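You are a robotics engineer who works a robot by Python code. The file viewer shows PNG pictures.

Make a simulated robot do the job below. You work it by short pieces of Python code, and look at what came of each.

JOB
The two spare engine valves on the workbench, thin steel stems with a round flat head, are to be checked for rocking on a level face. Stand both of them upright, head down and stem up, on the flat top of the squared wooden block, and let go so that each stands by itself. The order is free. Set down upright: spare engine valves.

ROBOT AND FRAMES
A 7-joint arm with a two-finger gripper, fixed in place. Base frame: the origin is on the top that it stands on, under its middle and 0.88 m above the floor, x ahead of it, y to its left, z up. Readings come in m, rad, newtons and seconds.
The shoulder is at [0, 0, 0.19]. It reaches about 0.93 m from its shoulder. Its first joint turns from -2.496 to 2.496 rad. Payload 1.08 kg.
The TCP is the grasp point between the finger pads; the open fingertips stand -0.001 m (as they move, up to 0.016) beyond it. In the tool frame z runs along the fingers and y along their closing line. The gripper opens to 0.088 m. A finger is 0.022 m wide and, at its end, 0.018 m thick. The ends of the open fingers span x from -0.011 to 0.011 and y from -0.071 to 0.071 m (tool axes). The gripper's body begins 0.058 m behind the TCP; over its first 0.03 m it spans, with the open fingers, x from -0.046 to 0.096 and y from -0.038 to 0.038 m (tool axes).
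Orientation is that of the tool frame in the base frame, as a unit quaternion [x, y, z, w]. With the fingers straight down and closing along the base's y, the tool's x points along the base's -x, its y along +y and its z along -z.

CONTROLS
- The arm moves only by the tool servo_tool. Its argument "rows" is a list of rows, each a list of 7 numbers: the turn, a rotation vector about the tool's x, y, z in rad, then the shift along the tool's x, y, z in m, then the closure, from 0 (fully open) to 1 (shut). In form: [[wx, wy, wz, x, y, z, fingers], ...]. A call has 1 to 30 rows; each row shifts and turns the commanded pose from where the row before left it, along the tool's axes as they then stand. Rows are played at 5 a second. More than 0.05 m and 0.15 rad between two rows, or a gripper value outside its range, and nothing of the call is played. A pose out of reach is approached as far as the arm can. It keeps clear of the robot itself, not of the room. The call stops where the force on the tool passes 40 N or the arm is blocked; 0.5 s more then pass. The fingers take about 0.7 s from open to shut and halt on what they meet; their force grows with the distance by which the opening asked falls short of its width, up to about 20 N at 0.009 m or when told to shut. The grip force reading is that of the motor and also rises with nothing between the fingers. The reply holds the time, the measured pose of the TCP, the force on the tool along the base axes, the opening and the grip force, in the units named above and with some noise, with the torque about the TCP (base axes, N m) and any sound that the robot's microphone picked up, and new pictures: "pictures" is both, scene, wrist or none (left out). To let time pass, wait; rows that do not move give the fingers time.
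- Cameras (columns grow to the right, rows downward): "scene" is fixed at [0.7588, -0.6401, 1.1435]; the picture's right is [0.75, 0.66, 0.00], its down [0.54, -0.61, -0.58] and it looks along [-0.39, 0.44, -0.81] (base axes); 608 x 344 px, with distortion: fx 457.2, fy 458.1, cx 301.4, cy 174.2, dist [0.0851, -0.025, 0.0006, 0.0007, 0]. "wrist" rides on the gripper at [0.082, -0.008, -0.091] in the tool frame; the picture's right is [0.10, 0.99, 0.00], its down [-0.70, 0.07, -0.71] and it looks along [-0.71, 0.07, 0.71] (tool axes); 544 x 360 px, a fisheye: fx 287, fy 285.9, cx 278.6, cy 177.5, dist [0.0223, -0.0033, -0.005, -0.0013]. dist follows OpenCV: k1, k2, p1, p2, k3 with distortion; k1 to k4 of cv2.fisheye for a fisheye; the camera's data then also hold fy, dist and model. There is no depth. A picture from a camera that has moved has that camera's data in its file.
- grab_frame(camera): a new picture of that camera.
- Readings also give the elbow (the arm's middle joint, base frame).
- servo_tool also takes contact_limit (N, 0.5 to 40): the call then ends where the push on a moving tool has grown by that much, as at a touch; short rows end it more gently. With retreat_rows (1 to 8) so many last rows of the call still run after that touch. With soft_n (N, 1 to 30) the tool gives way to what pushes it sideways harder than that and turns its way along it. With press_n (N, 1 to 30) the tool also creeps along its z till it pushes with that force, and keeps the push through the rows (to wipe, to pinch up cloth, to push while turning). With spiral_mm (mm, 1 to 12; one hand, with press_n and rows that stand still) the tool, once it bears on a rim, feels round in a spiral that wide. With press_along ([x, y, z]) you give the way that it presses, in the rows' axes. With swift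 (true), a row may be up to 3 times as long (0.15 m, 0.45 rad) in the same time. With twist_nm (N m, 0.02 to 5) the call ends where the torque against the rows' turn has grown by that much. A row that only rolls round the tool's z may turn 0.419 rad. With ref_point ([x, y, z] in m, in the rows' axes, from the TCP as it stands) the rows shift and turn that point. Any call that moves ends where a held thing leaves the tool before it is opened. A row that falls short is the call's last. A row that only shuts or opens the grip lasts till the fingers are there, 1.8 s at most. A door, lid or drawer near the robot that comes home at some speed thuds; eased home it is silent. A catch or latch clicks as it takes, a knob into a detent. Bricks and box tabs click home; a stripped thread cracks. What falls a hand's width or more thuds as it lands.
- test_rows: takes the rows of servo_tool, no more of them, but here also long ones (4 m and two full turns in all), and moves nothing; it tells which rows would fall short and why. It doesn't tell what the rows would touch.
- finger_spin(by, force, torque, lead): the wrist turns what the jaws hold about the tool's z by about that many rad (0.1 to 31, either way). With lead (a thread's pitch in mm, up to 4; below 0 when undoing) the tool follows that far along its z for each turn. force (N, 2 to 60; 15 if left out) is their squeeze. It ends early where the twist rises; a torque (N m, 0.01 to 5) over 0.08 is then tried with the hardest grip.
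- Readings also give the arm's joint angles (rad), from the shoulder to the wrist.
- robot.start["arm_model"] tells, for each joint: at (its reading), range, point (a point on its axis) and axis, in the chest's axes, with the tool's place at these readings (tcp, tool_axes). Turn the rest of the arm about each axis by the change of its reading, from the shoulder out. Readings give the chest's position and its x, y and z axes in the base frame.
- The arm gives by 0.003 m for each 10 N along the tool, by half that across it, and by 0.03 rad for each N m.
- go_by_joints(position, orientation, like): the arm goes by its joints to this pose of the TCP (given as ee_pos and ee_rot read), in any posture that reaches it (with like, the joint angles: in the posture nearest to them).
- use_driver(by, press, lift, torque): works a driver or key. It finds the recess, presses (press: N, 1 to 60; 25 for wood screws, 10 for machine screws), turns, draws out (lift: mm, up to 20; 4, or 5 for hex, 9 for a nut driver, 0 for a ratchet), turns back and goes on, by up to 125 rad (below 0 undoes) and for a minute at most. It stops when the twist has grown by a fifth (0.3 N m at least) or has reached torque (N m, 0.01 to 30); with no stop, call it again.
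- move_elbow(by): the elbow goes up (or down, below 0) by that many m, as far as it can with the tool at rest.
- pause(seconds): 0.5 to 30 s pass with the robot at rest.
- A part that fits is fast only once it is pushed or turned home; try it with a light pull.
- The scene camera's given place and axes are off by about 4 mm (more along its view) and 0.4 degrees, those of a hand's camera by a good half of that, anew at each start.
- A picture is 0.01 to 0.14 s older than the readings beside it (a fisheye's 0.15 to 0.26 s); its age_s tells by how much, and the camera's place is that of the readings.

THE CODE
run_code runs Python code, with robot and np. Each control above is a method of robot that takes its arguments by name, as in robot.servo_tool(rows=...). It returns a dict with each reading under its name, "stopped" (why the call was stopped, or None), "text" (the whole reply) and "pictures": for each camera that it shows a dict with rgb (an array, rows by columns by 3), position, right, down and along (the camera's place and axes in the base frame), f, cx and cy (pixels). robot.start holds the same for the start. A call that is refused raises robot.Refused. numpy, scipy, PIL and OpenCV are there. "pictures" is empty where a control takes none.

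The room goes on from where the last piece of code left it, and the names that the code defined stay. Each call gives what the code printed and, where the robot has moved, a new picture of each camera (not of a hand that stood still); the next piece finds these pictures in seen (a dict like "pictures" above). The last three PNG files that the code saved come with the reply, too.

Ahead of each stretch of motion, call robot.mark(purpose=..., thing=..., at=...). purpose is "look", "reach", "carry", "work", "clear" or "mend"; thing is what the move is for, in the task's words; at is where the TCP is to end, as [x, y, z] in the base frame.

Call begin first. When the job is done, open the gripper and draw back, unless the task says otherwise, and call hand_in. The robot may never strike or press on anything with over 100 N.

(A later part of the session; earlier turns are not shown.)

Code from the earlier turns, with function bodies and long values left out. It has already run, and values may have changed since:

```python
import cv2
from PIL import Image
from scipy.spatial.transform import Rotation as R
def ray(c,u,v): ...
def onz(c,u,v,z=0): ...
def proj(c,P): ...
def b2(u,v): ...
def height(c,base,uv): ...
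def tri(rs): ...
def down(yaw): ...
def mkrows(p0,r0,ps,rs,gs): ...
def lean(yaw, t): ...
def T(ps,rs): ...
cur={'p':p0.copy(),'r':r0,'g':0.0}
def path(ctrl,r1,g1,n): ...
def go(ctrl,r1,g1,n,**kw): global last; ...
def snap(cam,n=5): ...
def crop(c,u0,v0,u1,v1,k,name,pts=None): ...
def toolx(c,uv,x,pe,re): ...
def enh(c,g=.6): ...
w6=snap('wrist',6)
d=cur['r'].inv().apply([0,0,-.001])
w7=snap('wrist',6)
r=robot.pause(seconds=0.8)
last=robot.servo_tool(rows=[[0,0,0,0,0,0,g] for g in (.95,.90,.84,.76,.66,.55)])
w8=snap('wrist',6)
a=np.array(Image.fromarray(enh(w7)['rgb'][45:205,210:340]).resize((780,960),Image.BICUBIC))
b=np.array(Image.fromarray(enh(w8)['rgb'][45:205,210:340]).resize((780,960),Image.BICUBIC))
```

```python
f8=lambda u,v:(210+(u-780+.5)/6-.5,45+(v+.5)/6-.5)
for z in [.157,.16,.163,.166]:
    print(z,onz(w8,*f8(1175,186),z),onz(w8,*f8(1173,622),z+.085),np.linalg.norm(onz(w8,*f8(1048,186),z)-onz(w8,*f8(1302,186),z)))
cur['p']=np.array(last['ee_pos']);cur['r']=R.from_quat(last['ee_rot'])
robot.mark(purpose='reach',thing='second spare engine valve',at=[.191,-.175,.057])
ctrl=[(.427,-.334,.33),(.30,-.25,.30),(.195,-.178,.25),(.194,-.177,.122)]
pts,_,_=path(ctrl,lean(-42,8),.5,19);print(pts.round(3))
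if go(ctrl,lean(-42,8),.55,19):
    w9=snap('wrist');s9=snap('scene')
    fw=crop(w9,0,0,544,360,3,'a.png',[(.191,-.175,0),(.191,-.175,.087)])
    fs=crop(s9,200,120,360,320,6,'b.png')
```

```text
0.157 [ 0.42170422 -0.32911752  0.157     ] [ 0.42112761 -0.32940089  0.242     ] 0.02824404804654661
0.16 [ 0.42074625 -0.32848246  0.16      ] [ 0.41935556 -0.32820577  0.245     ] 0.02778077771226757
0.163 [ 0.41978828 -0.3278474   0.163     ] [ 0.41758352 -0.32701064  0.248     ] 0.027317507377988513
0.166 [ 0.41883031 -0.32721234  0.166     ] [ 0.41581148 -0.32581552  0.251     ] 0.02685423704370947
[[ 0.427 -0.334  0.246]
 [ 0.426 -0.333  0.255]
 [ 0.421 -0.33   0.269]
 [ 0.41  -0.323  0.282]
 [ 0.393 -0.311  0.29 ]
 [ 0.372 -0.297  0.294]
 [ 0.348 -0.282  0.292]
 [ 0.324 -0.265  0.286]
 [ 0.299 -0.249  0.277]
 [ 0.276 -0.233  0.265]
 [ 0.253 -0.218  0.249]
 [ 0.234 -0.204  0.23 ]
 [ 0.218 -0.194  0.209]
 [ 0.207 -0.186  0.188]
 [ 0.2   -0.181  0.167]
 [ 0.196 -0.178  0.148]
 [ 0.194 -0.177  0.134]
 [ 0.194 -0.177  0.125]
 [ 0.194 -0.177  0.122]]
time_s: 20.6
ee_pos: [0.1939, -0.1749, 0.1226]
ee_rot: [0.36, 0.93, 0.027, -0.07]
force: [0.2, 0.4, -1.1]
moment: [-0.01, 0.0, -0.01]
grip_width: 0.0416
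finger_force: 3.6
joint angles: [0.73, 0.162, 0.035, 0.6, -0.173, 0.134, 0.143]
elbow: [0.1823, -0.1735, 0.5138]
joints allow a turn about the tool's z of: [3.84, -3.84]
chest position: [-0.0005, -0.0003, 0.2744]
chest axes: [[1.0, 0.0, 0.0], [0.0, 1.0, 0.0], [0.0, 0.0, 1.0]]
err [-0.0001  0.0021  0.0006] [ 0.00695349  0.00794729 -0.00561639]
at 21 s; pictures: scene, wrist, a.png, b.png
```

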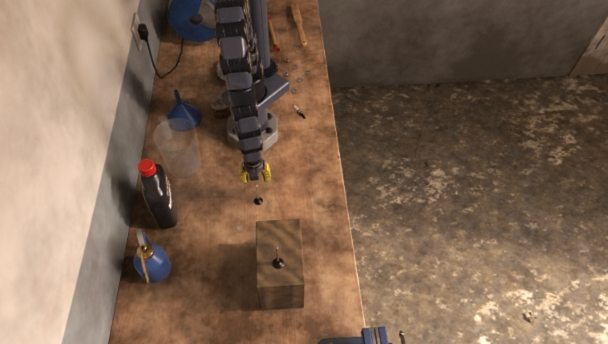

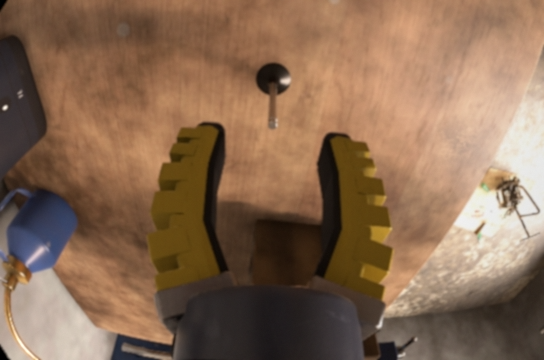

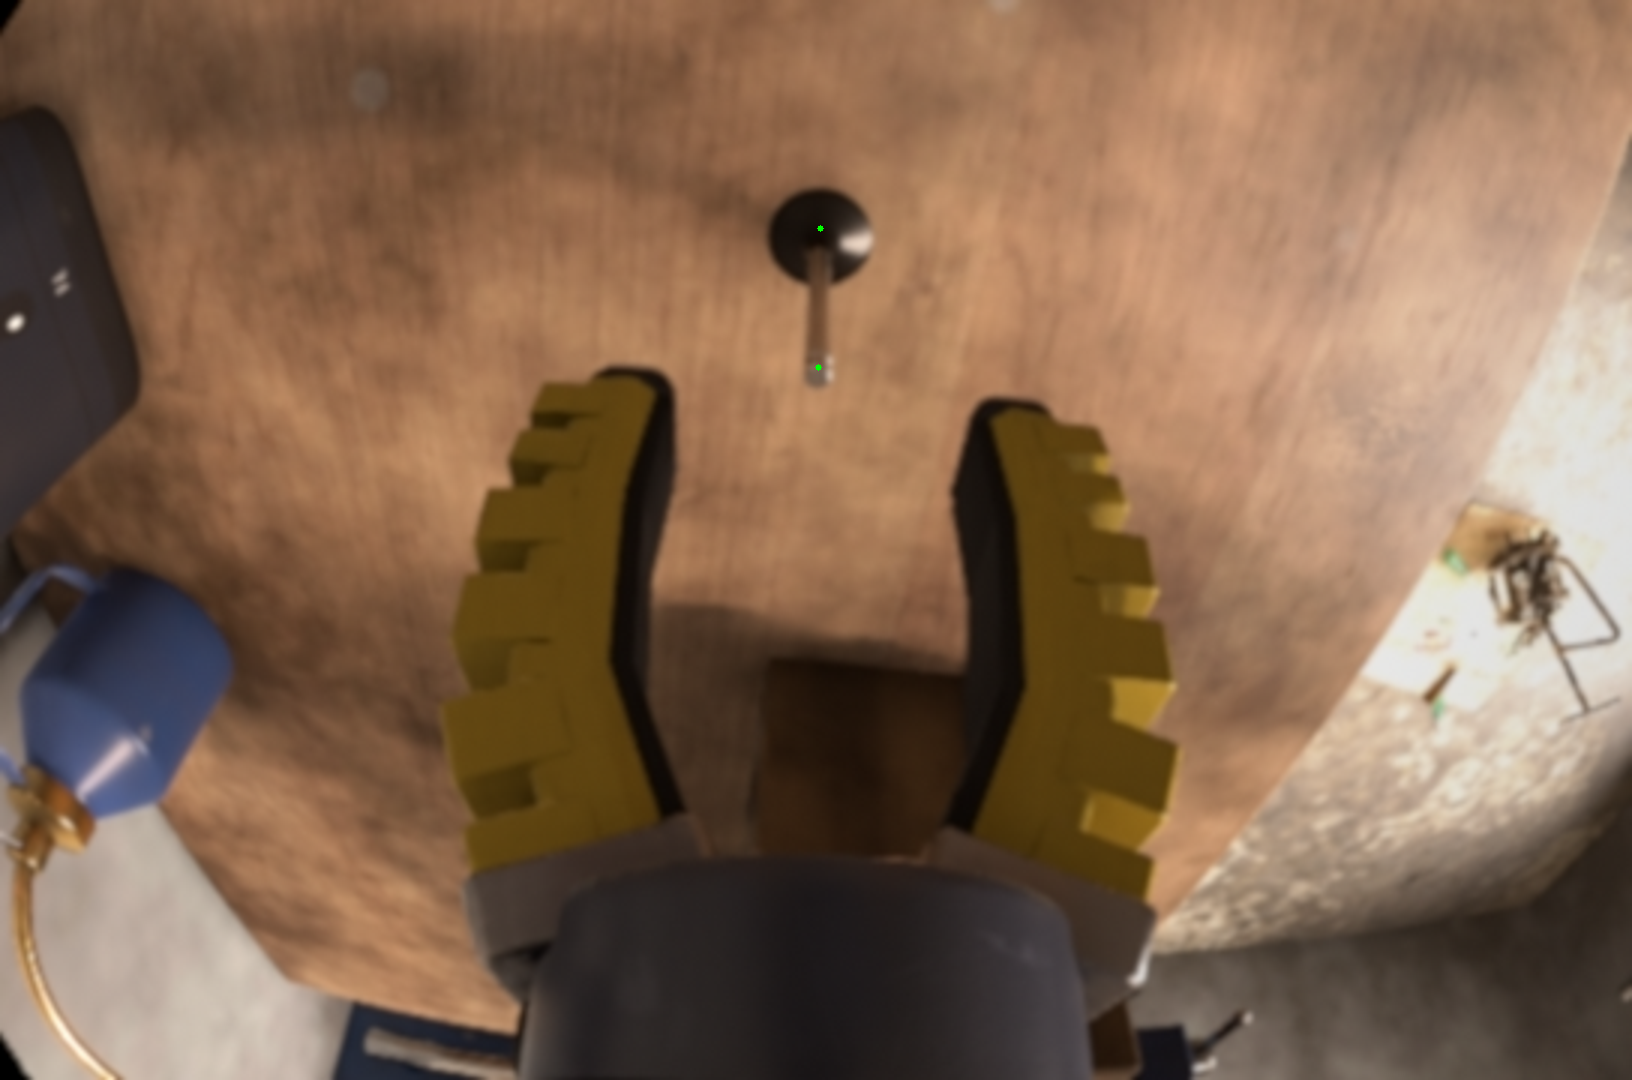

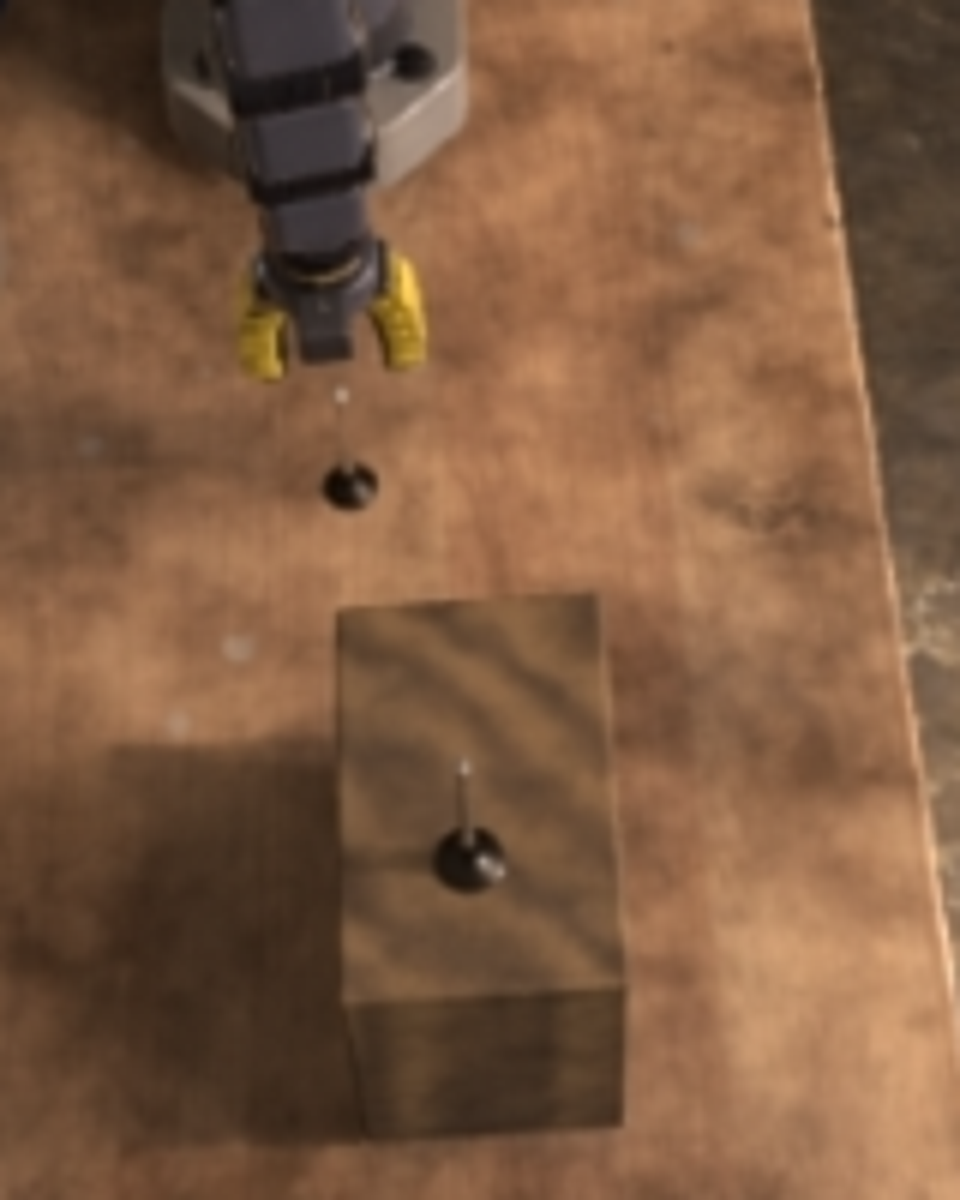

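```python
b=onz(w9,*fw(821,236),.002);print(b,height(w9,b,fw(817,376)))
cur['p']=np.array(last['ee_pos']);cur['r']=R.from_quat(last['ee_rot'])
rA=lean(-42,8)
tgt=b+rA.apply([0,.0024,0])+.001*np.array([.743,-.669,0]);tgt[2]=.054
print(tgt)
robot.mark(purpose='reach',thing='second spare engine valve',at=tgt.tolist())
if go([(tgt[0],tgt[1],.095),tgt],rA,.76,7):
    w10=snap('wrist')
    crop(w10,170,60,390,300,5,'a.png',[b,(b[0],b[1],.087)])
```

```text
[ 0.19250781 -0.17577797  0.002     ] [ 0.19224278 -0.17611766  0.08703579]
[ 0.19485672 -0.17466342  0.054     ]
time_s: 22.4
ee_pos: [0.1944, -0.1731, 0.0539]
ee_rot: [0.357, 0.931, 0.024, -0.065]
force: [-0.3, -1.0, 0.4]
moment: [0.01, -0.04, 0.03]
grip_width: 0.0229
finger_force: 3.5
joint angles: [0.724, 0.248, 0.014, 0.599, -0.164, 0.049, 0.154]
elbow: [0.2163, -0.197, 0.4478]
joints allow a turn about the tool's z of: [4.014, -4.014]
chest position: [-0.0005, -0.0003, 0.2744]
chest axes: [[1.0, 0.0, 0.0], [0.0, 1.0, 0.0], [0.0, 0.0, 1.0]]
err [-4.56719084e-04  1.56341853e-03 -1.00000000e-04] [-0.00186907  0.00049968  0.00082728]
at 22 s; pictures: scene, wrist, a.png
```

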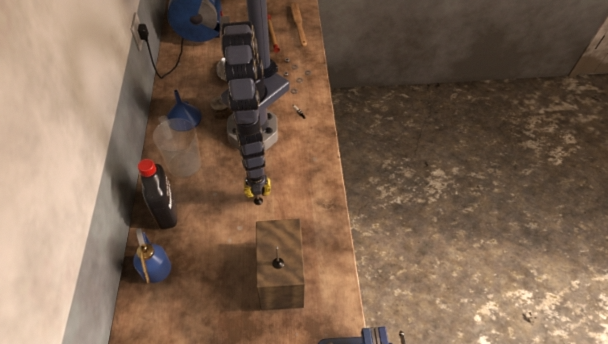

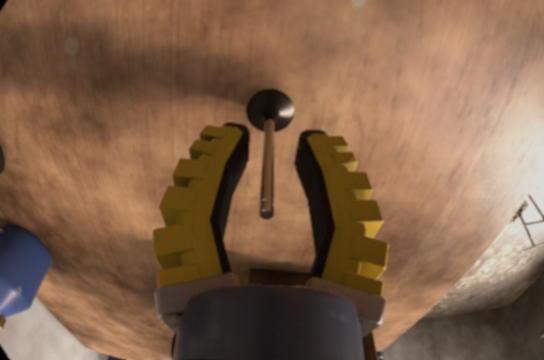

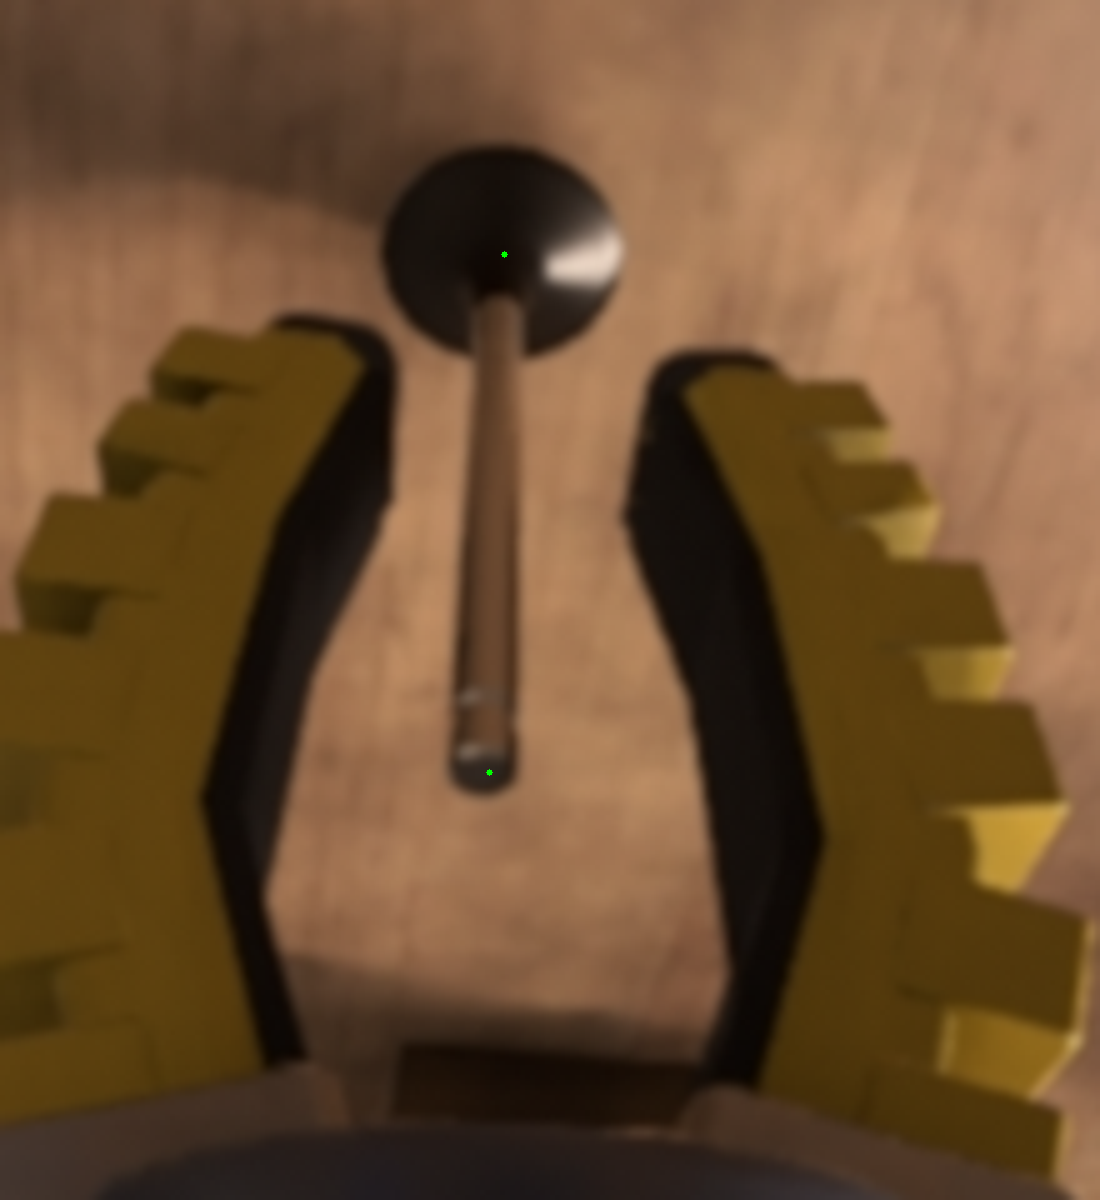

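```python
rows=[[0,0,0,0,-.001,0,.80],[0,0,0,0,-.0008,0,.84],[0,0,0,0,0,0,.88],[0,0,0,0,0,0,.93],[0,0,0,0,0,0,.985],[0,0,0,0,0,0,.985]]
last=robot.servo_tool(rows=rows,pictures='wrist');cur['g']=.985
cur['p']=cur['p']+cur['r'].apply([0,-.0018,0])
print(last['text']);wa=last['pictures']['wrist']
robot.mark(purpose='carry',thing='second spare engine valve',at=[.372,-.277,.21])
go([cur['p']+[0,0,.012]],rA,.985,3,pictures='wrist');wb=last['pictures']['wrist']
wc=robot.grab_frame(camera='wrist');print(wc['text']);wc=wc['pictures']['wrist']
def strip(cs,name='a.png'):
    Image.fromarray(np.hstack([np.array(Image.fromarray(enh(c)['rgb'][45:245,225:325]).resize((500,1000),Image.BICUBIC)) for c in cs])).save(name)
strip([wa,wb,wc])
```

```text
time_s: 24.2
ee_pos: [0.1951, -0.1765, 0.0553]
ee_rot: [0.358, 0.931, 0.023, -0.064]
force: [0.7, 0.0, 3.5]
mean force: [0.18, -0.08, 2.13]
moment: [0.04, 0.02, 0.0]
grip_width: 0.0
finger_force: 14.5
joint angles: [0.731, 0.246, 0.014, 0.599, -0.166, 0.049, 0.15]
elbow: [0.2163, -0.1992, 0.4514]
joints allow a turn about the tool's z of: [4.014, -4.014]
chest position: [-0.0005, -0.0003, 0.2744]
chest axes: [[1.0, 0.0, 0.0], [0.0, 1.0, 0.0], [0.0, 0.0, 1.0]]
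time_s: 25.1
ee_pos: [0.1937, -0.1765, 0.0658]
ee_rot: [0.357, 0.931, 0.023, -0.065]
force: [-0.1, -0.2, 0.0]
moment: [0.01, -0.02, 0.02]
grip_width: 0.0
finger_force: 14.4
joint angles: [0.735, 0.232, 0.016, 0.6, -0.168, 0.061, 0.147]
elbow: [0.2114, -0.195, 0.462]
joints allow a turn about the tool's z of: [4.014, -4.014]
chest position: [-0.0005, -0.0003, 0.2744]
chest axes: [[1.0, 0.0, 0.0], [0.0, 1.0, 0.0], [0.0, 0.0, 1.0]]
err [ 4.77160078e-05 -4.98920782e-04 -2.00000000e-04] [-0.0037327   0.00121505  0.00095761]
taken
at 25 s; pictures: scene, wrist, a.png
```

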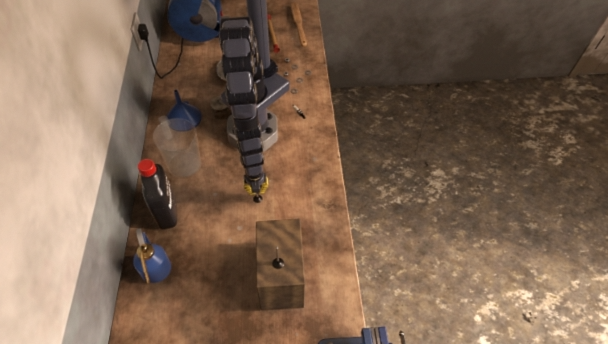

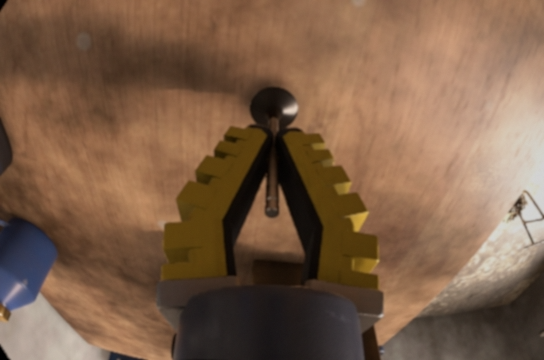

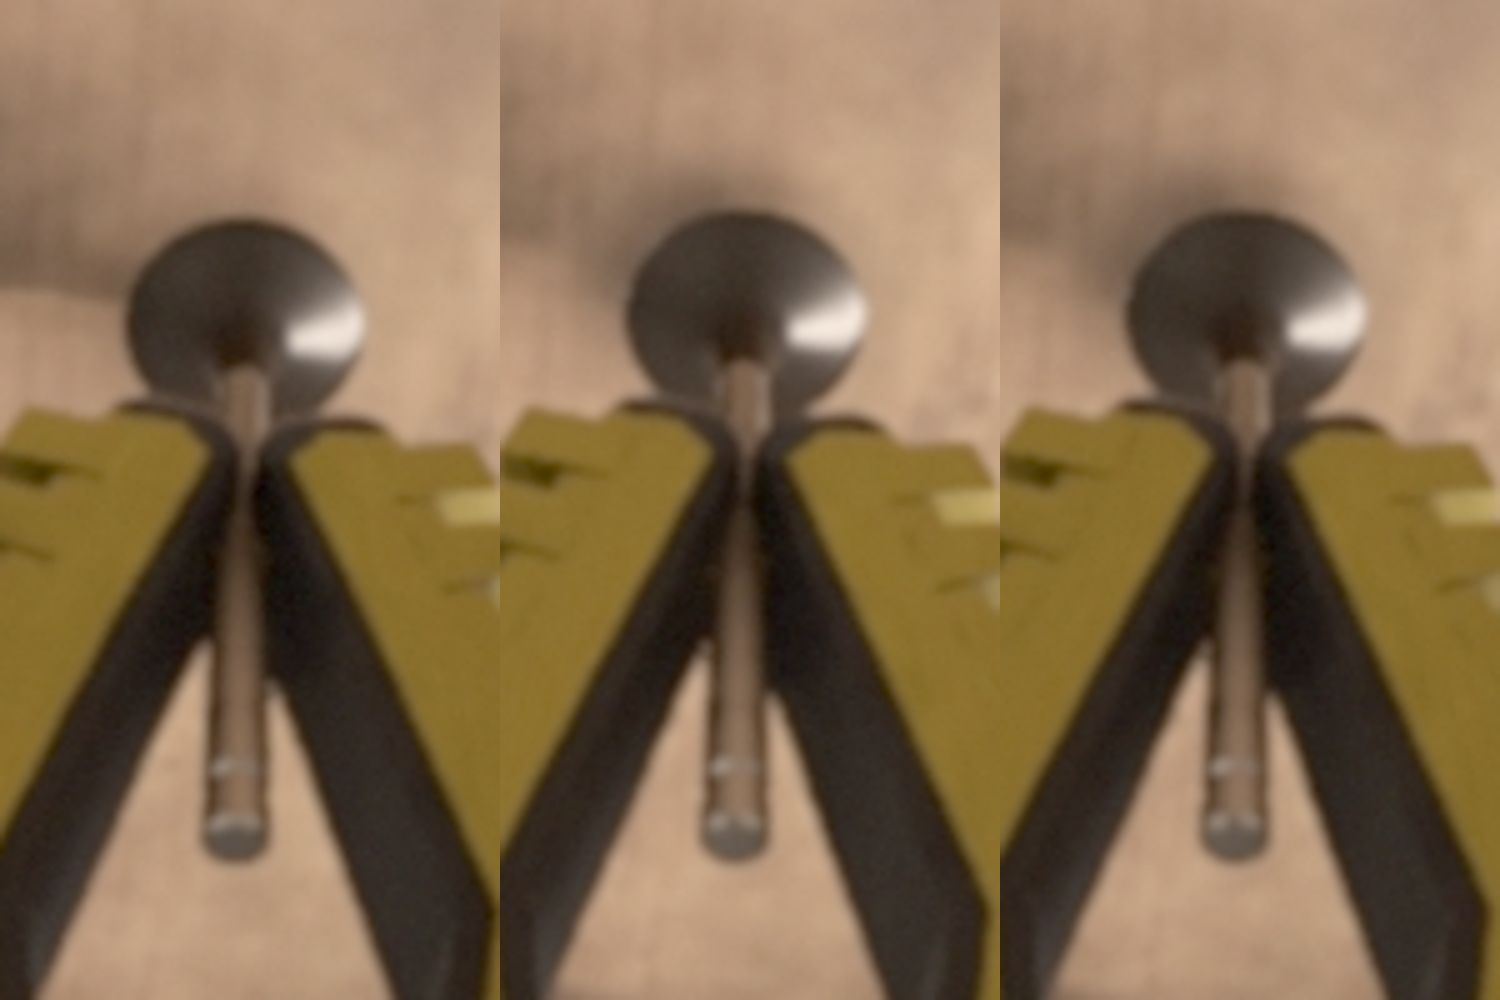

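```python
robot.pause(seconds=1.0)
wd=robot.grab_frame(camera='wrist')['pictures']['wrist']
def shift(c1,c2):
    t=c1['rgb'][190:220,263:281];m=cv2.matchTemplate(c2['rgb'][140:240,250:295],t,cv2.TM_CCOEFF_NORMED)
    y,x=np.unravel_index(m.argmax(),m.shape);return x+250-263,y+140-190,m.max()
sh=shift(wc,wd);print(sh)
if abs(sh[1])<=2:
    ctrl=[(.194,-.176,.22),(.22,-.19,.31),(.35,-.265,.285),(.370,-.278,.258)]
    pts,_,_=path(ctrl,rA,.985,20);print(pts.round(3)[8:])
    if go(ctrl,rA,.985,20,pictures='wrist'):
        we=last['pictures']['wrist']
        strip([wc,wd,we])
else: strip([wc,wd])
```

```text
(np.int64(0), np.int64(0), np.float32(0.9967791))
[[ 0.216 -0.188  0.216]
 [ 0.228 -0.195  0.238]
 [ 0.245 -0.205  0.257]
 [ 0.265 -0.217  0.269]
 [ 0.286 -0.229  0.276]
 [ 0.307 -0.241  0.278]
 [ 0.325 -0.251  0.277]
 [ 0.341 -0.261  0.274]
 [ 0.354 -0.268  0.269]
 [ 0.363 -0.274  0.264]
 [ 0.368 -0.277  0.26 ]
 [ 0.37  -0.278  0.258]]
time_s: 30.4
ee_pos: [0.3705, -0.2784, 0.2585]
ee_rot: [0.357, 0.932, 0.023, -0.065]
force: [0.3, 0.0, -0.4]
moment: [-0.01, 0.01, -0.02]
grip_width: 0.0
finger_force: 14.0
joint angles: [0.555, 0.258, 0.072, 0.251, -0.094, 0.499, 0.096]
elbow: [0.2508, -0.1958, 0.5468]
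joints allow a turn about the tool's z of: [2.967, -2.967]
chest position: [-0.0005, -0.0003, 0.2744]
chest axes: [[1.0, 0.0, 0.0], [0.0, 1.0, 0.0], [0.0, 0.0, 1.0]]
err [ 0.0005 -0.0004  0.0005] [-0.0037792   0.00108373  0.00167141]
at 30 s; pictures: scene, wrist, a.png
```

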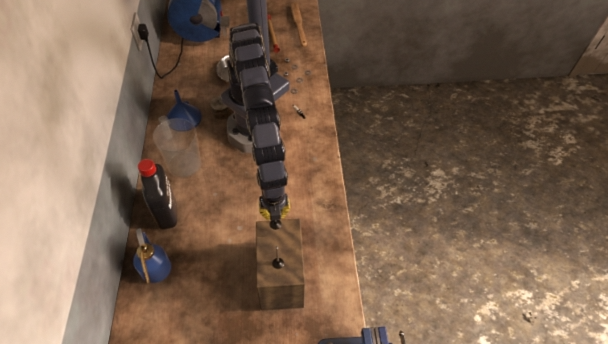

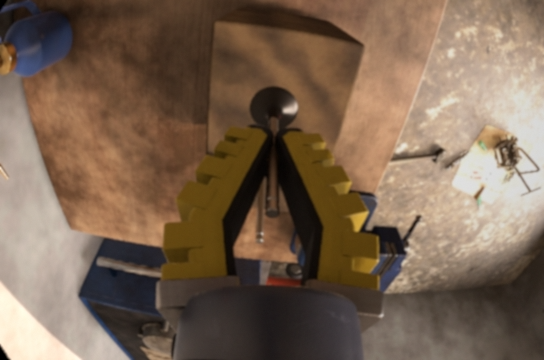

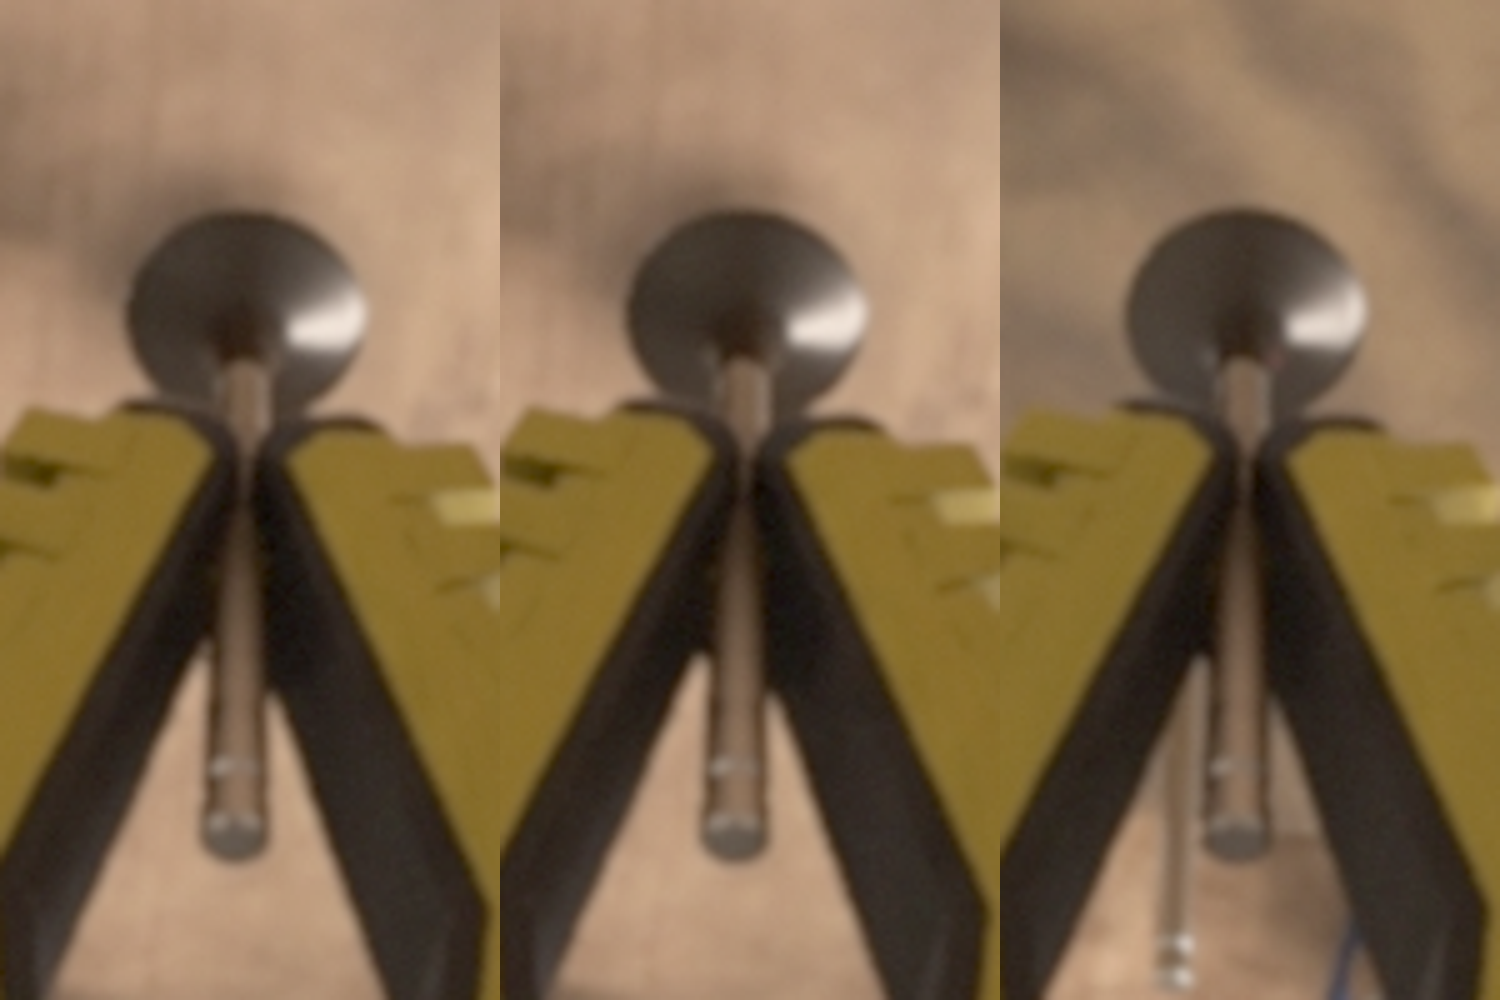

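```python
robot.mark(purpose='carry',thing='second spare engine valve',at=[.370,-.278,.21])
d=cur['r'].inv().apply([0,0,-1.])
steps=[.003]+[.005]*6+[.004,.003,.002]+[.0012]*13
last=robot.servo_tool(rows=[[0,0,0,*map(float,d*s),.985] for s in steps],contact_limit=2.0)
print(last['text'])
wf=snap('wrist',3)
strip([wa,we,wf])
```

```text
time_s: 34.4
ee_pos: [0.3703, -0.2777, 0.2115]
ee_rot: [0.358, 0.931, 0.022, -0.065]
force: [0.5, 0.1, 0.6]
moment: [-0.04, 0.0, -0.04]
grip_width: 0.0
finger_force: 14.4
joint angles: [0.557, 0.278, 0.077, 0.278, -0.099, 0.443, 0.099]
elbow: [0.2618, -0.2004, 0.52]
joints allow a turn about the tool's z of: [2.967, -3.142]
chest position: [-0.0005, -0.0003, 0.2744]
chest axes: [[1.0, 0.0, 0.0], [0.0, 1.0, 0.0], [0.0, 0.0, 1.0]]
stopped in row 17: the force on the tool changed by as much as was asked; the commanded pose now lies on the row's line, as far along as the tool got
at 34 s; pictures: scene, wrist, a.png
```

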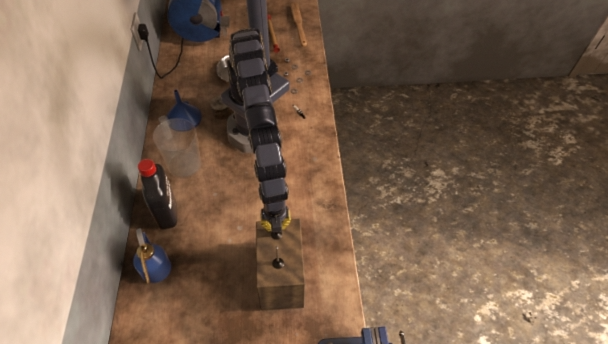

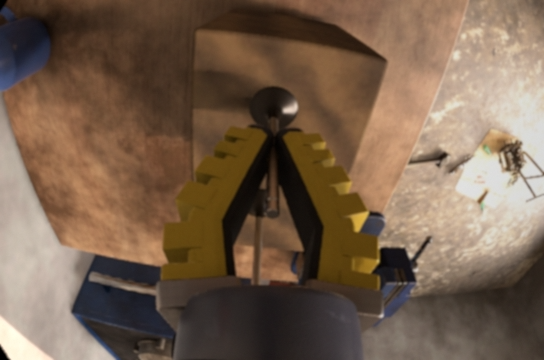

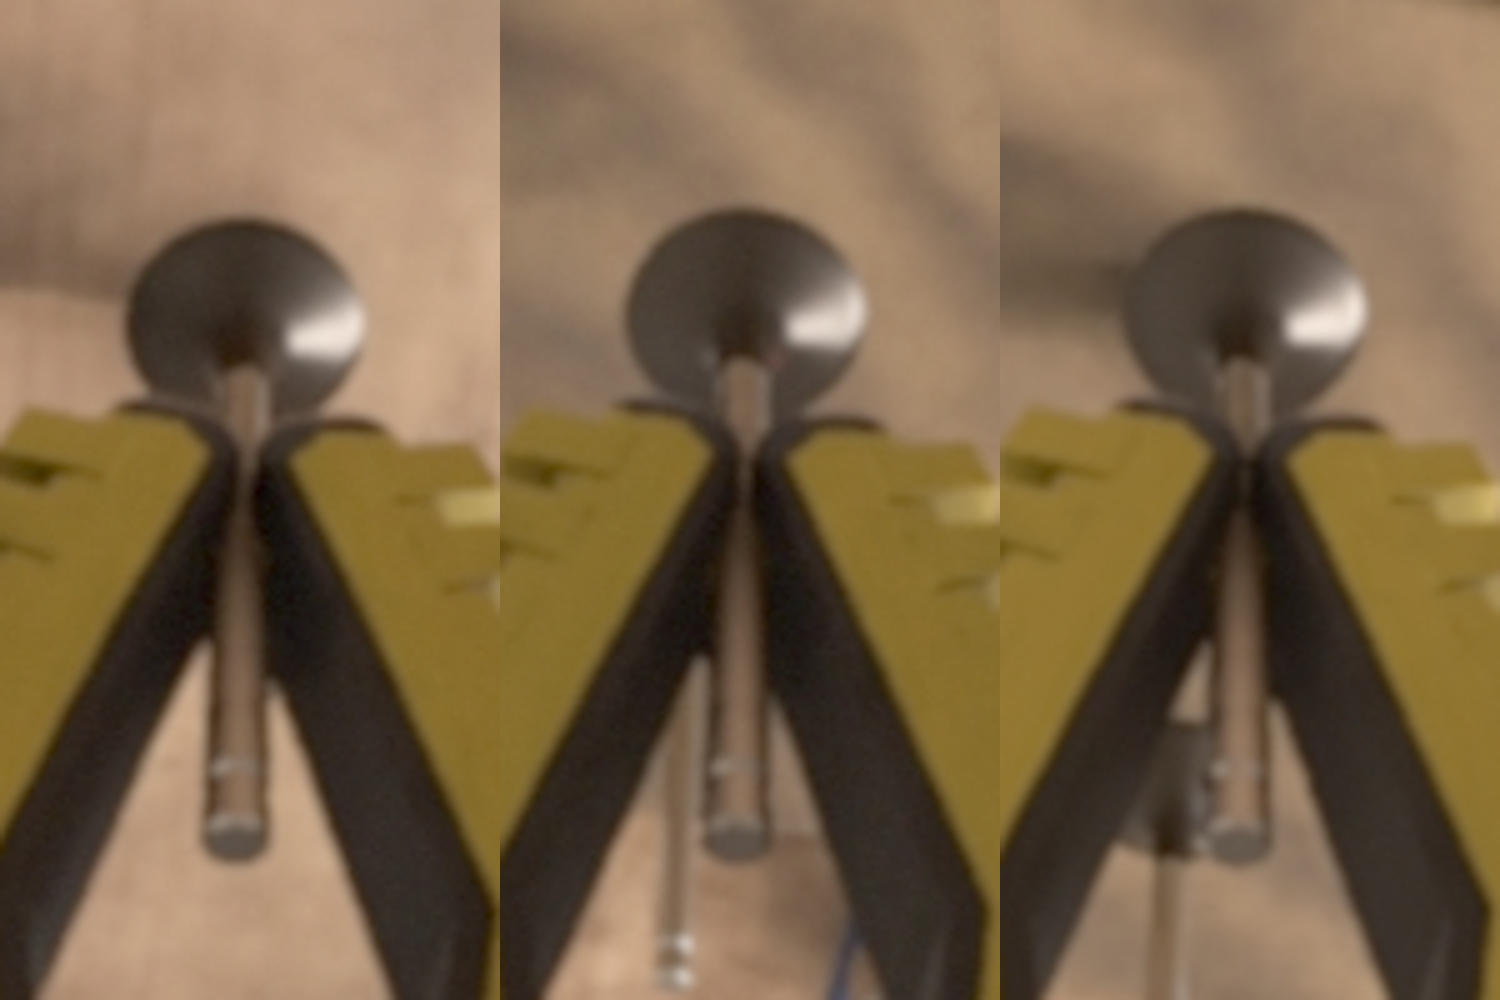

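```python
end=[.325,-.238,.345]
robot.mark(purpose='clear',thing='second spare engine valve',at=end)
last=robot.servo_tool(rows=[[0,0,0,0,0,0,g] for g in (.94,.89,.83,.75,.65,.55)]);cur['g']=.55
print(last['text'])
cur['p']=np.array(last['ee_pos']);cur['r']=R.from_quat(last['ee_rot'])
if go([(.371,-.278,.29),(.365,-.273,.32),end],lean(-42,4),0.0,11):
    wg=snap('wrist');sg=snap('scene')
    fwg=crop(wg,0,0,544,360,3,'a.png')
    fs=crop(sg,220,160,360,320,7,'b.png')
```

```text
time_s: 35.9
ee_pos: [0.3707, -0.2772, 0.2112]
ee_rot: [0.358, 0.931, 0.022, -0.065]
force: [-1.2, 0.0, -0.3]
mean force: [0.11, -0.15, 0.13]
moment: [0.0, -0.01, -0.01]
grip_width: 0.0417
finger_force: 3.9
joint angles: [0.555, 0.278, 0.077, 0.278, -0.099, 0.445, 0.101]
elbow: [0.2618, -0.2004, 0.52]
joints allow a turn about the tool's z of: [2.967, -3.142]
chest position: [-0.0005, -0.0003, 0.2744]
chest axes: [[1.0, 0.0, 0.0], [0.0, 1.0, 0.0], [0.0, 0.0, 1.0]]
time_s: 38.6
ee_pos: [0.3223, -0.2394, 0.3455]
ee_rot: [0.357, 0.933, 0.017, -0.032]
force: [0.3, -0.1, -0.9]
moment: [0.02, 0.0, -0.01]
grip_width: 0.0872
finger_force: 0.1
joint angles: [0.557, 0.143, 0.068, 0.314, -0.106, 0.508, 0.131]
elbow: [0.1822, -0.1514, 0.6163]
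joints allow a turn about the tool's z of: [3.142, -3.316]
chest position: [-0.0005, -0.0003, 0.2744]
chest axes: [[1.0, 0.0, 0.0], [0.0, 1.0, 0.0], [0.0, 0.0, 1.0]]
err [-0.0027 -0.0014  0.0005] [ 0.00804603 -0.00433313  0.00183023]
at 39 s; pictures: scene, wrist, a.png, b.png
```

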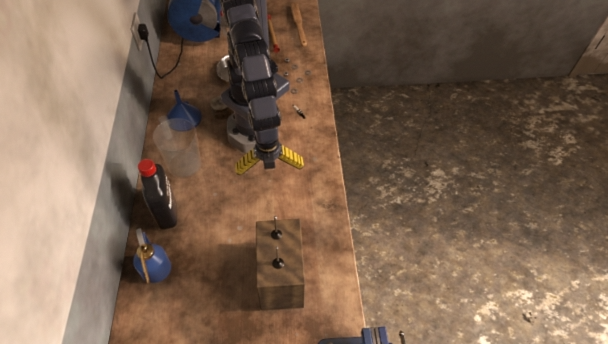

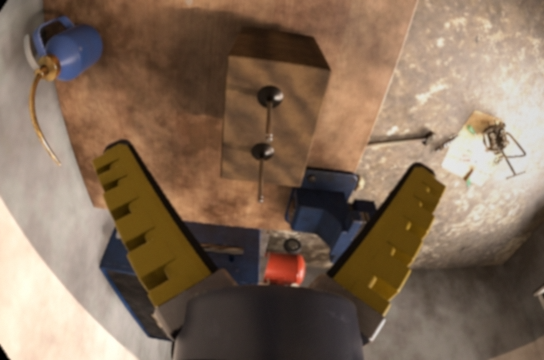

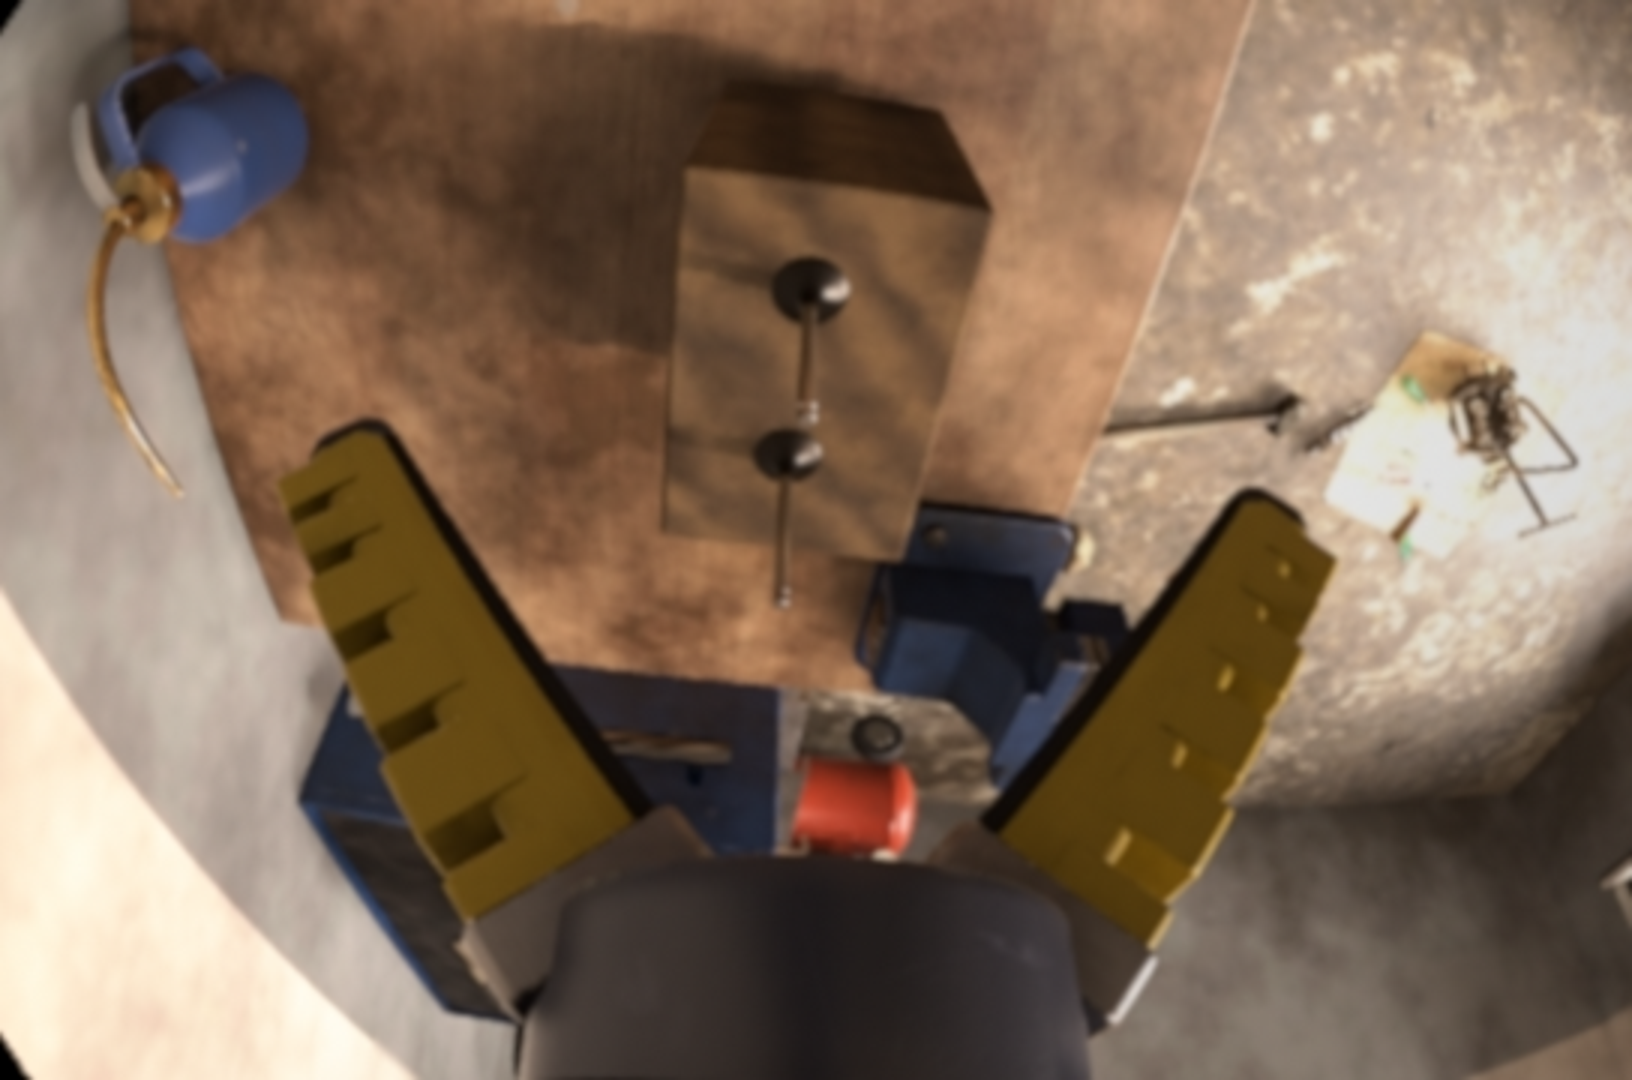

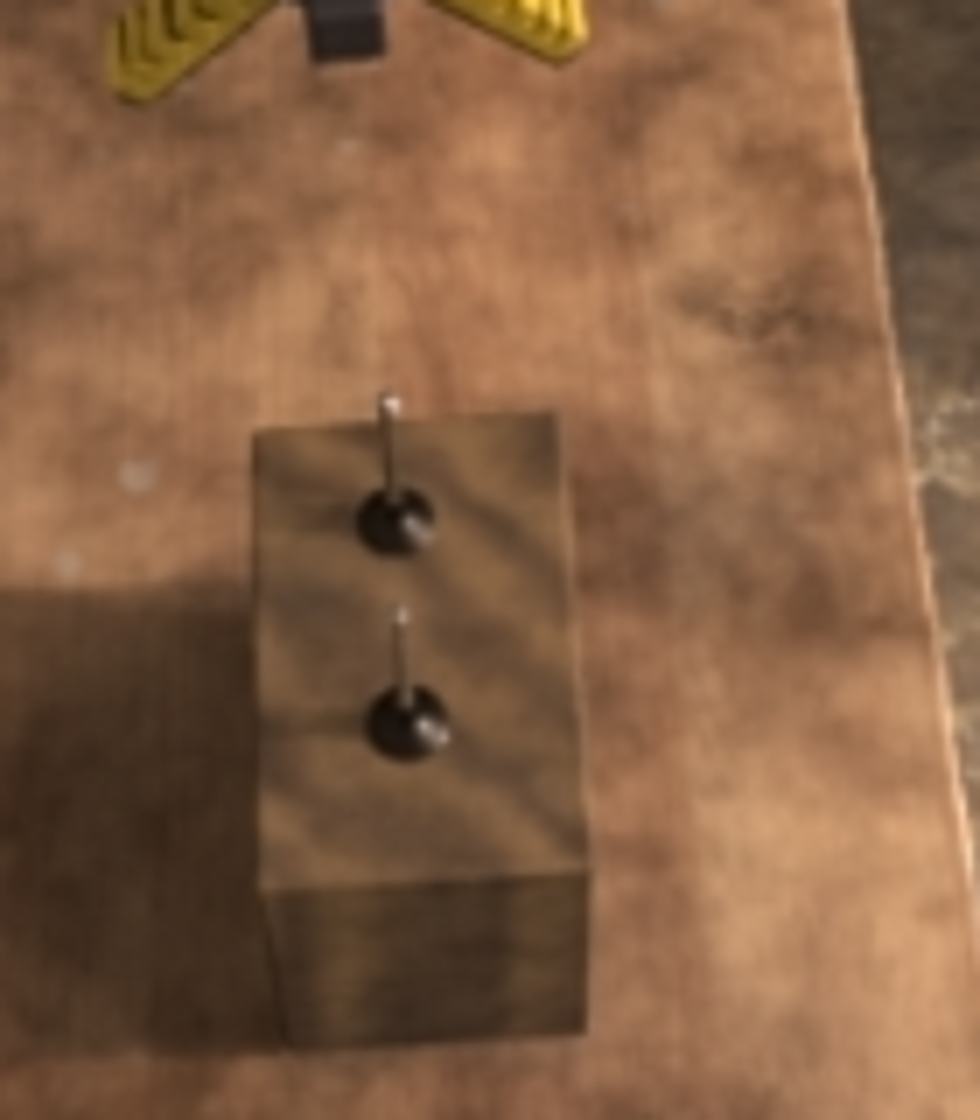

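Request:
hand_in()

```text
Handed in.
```

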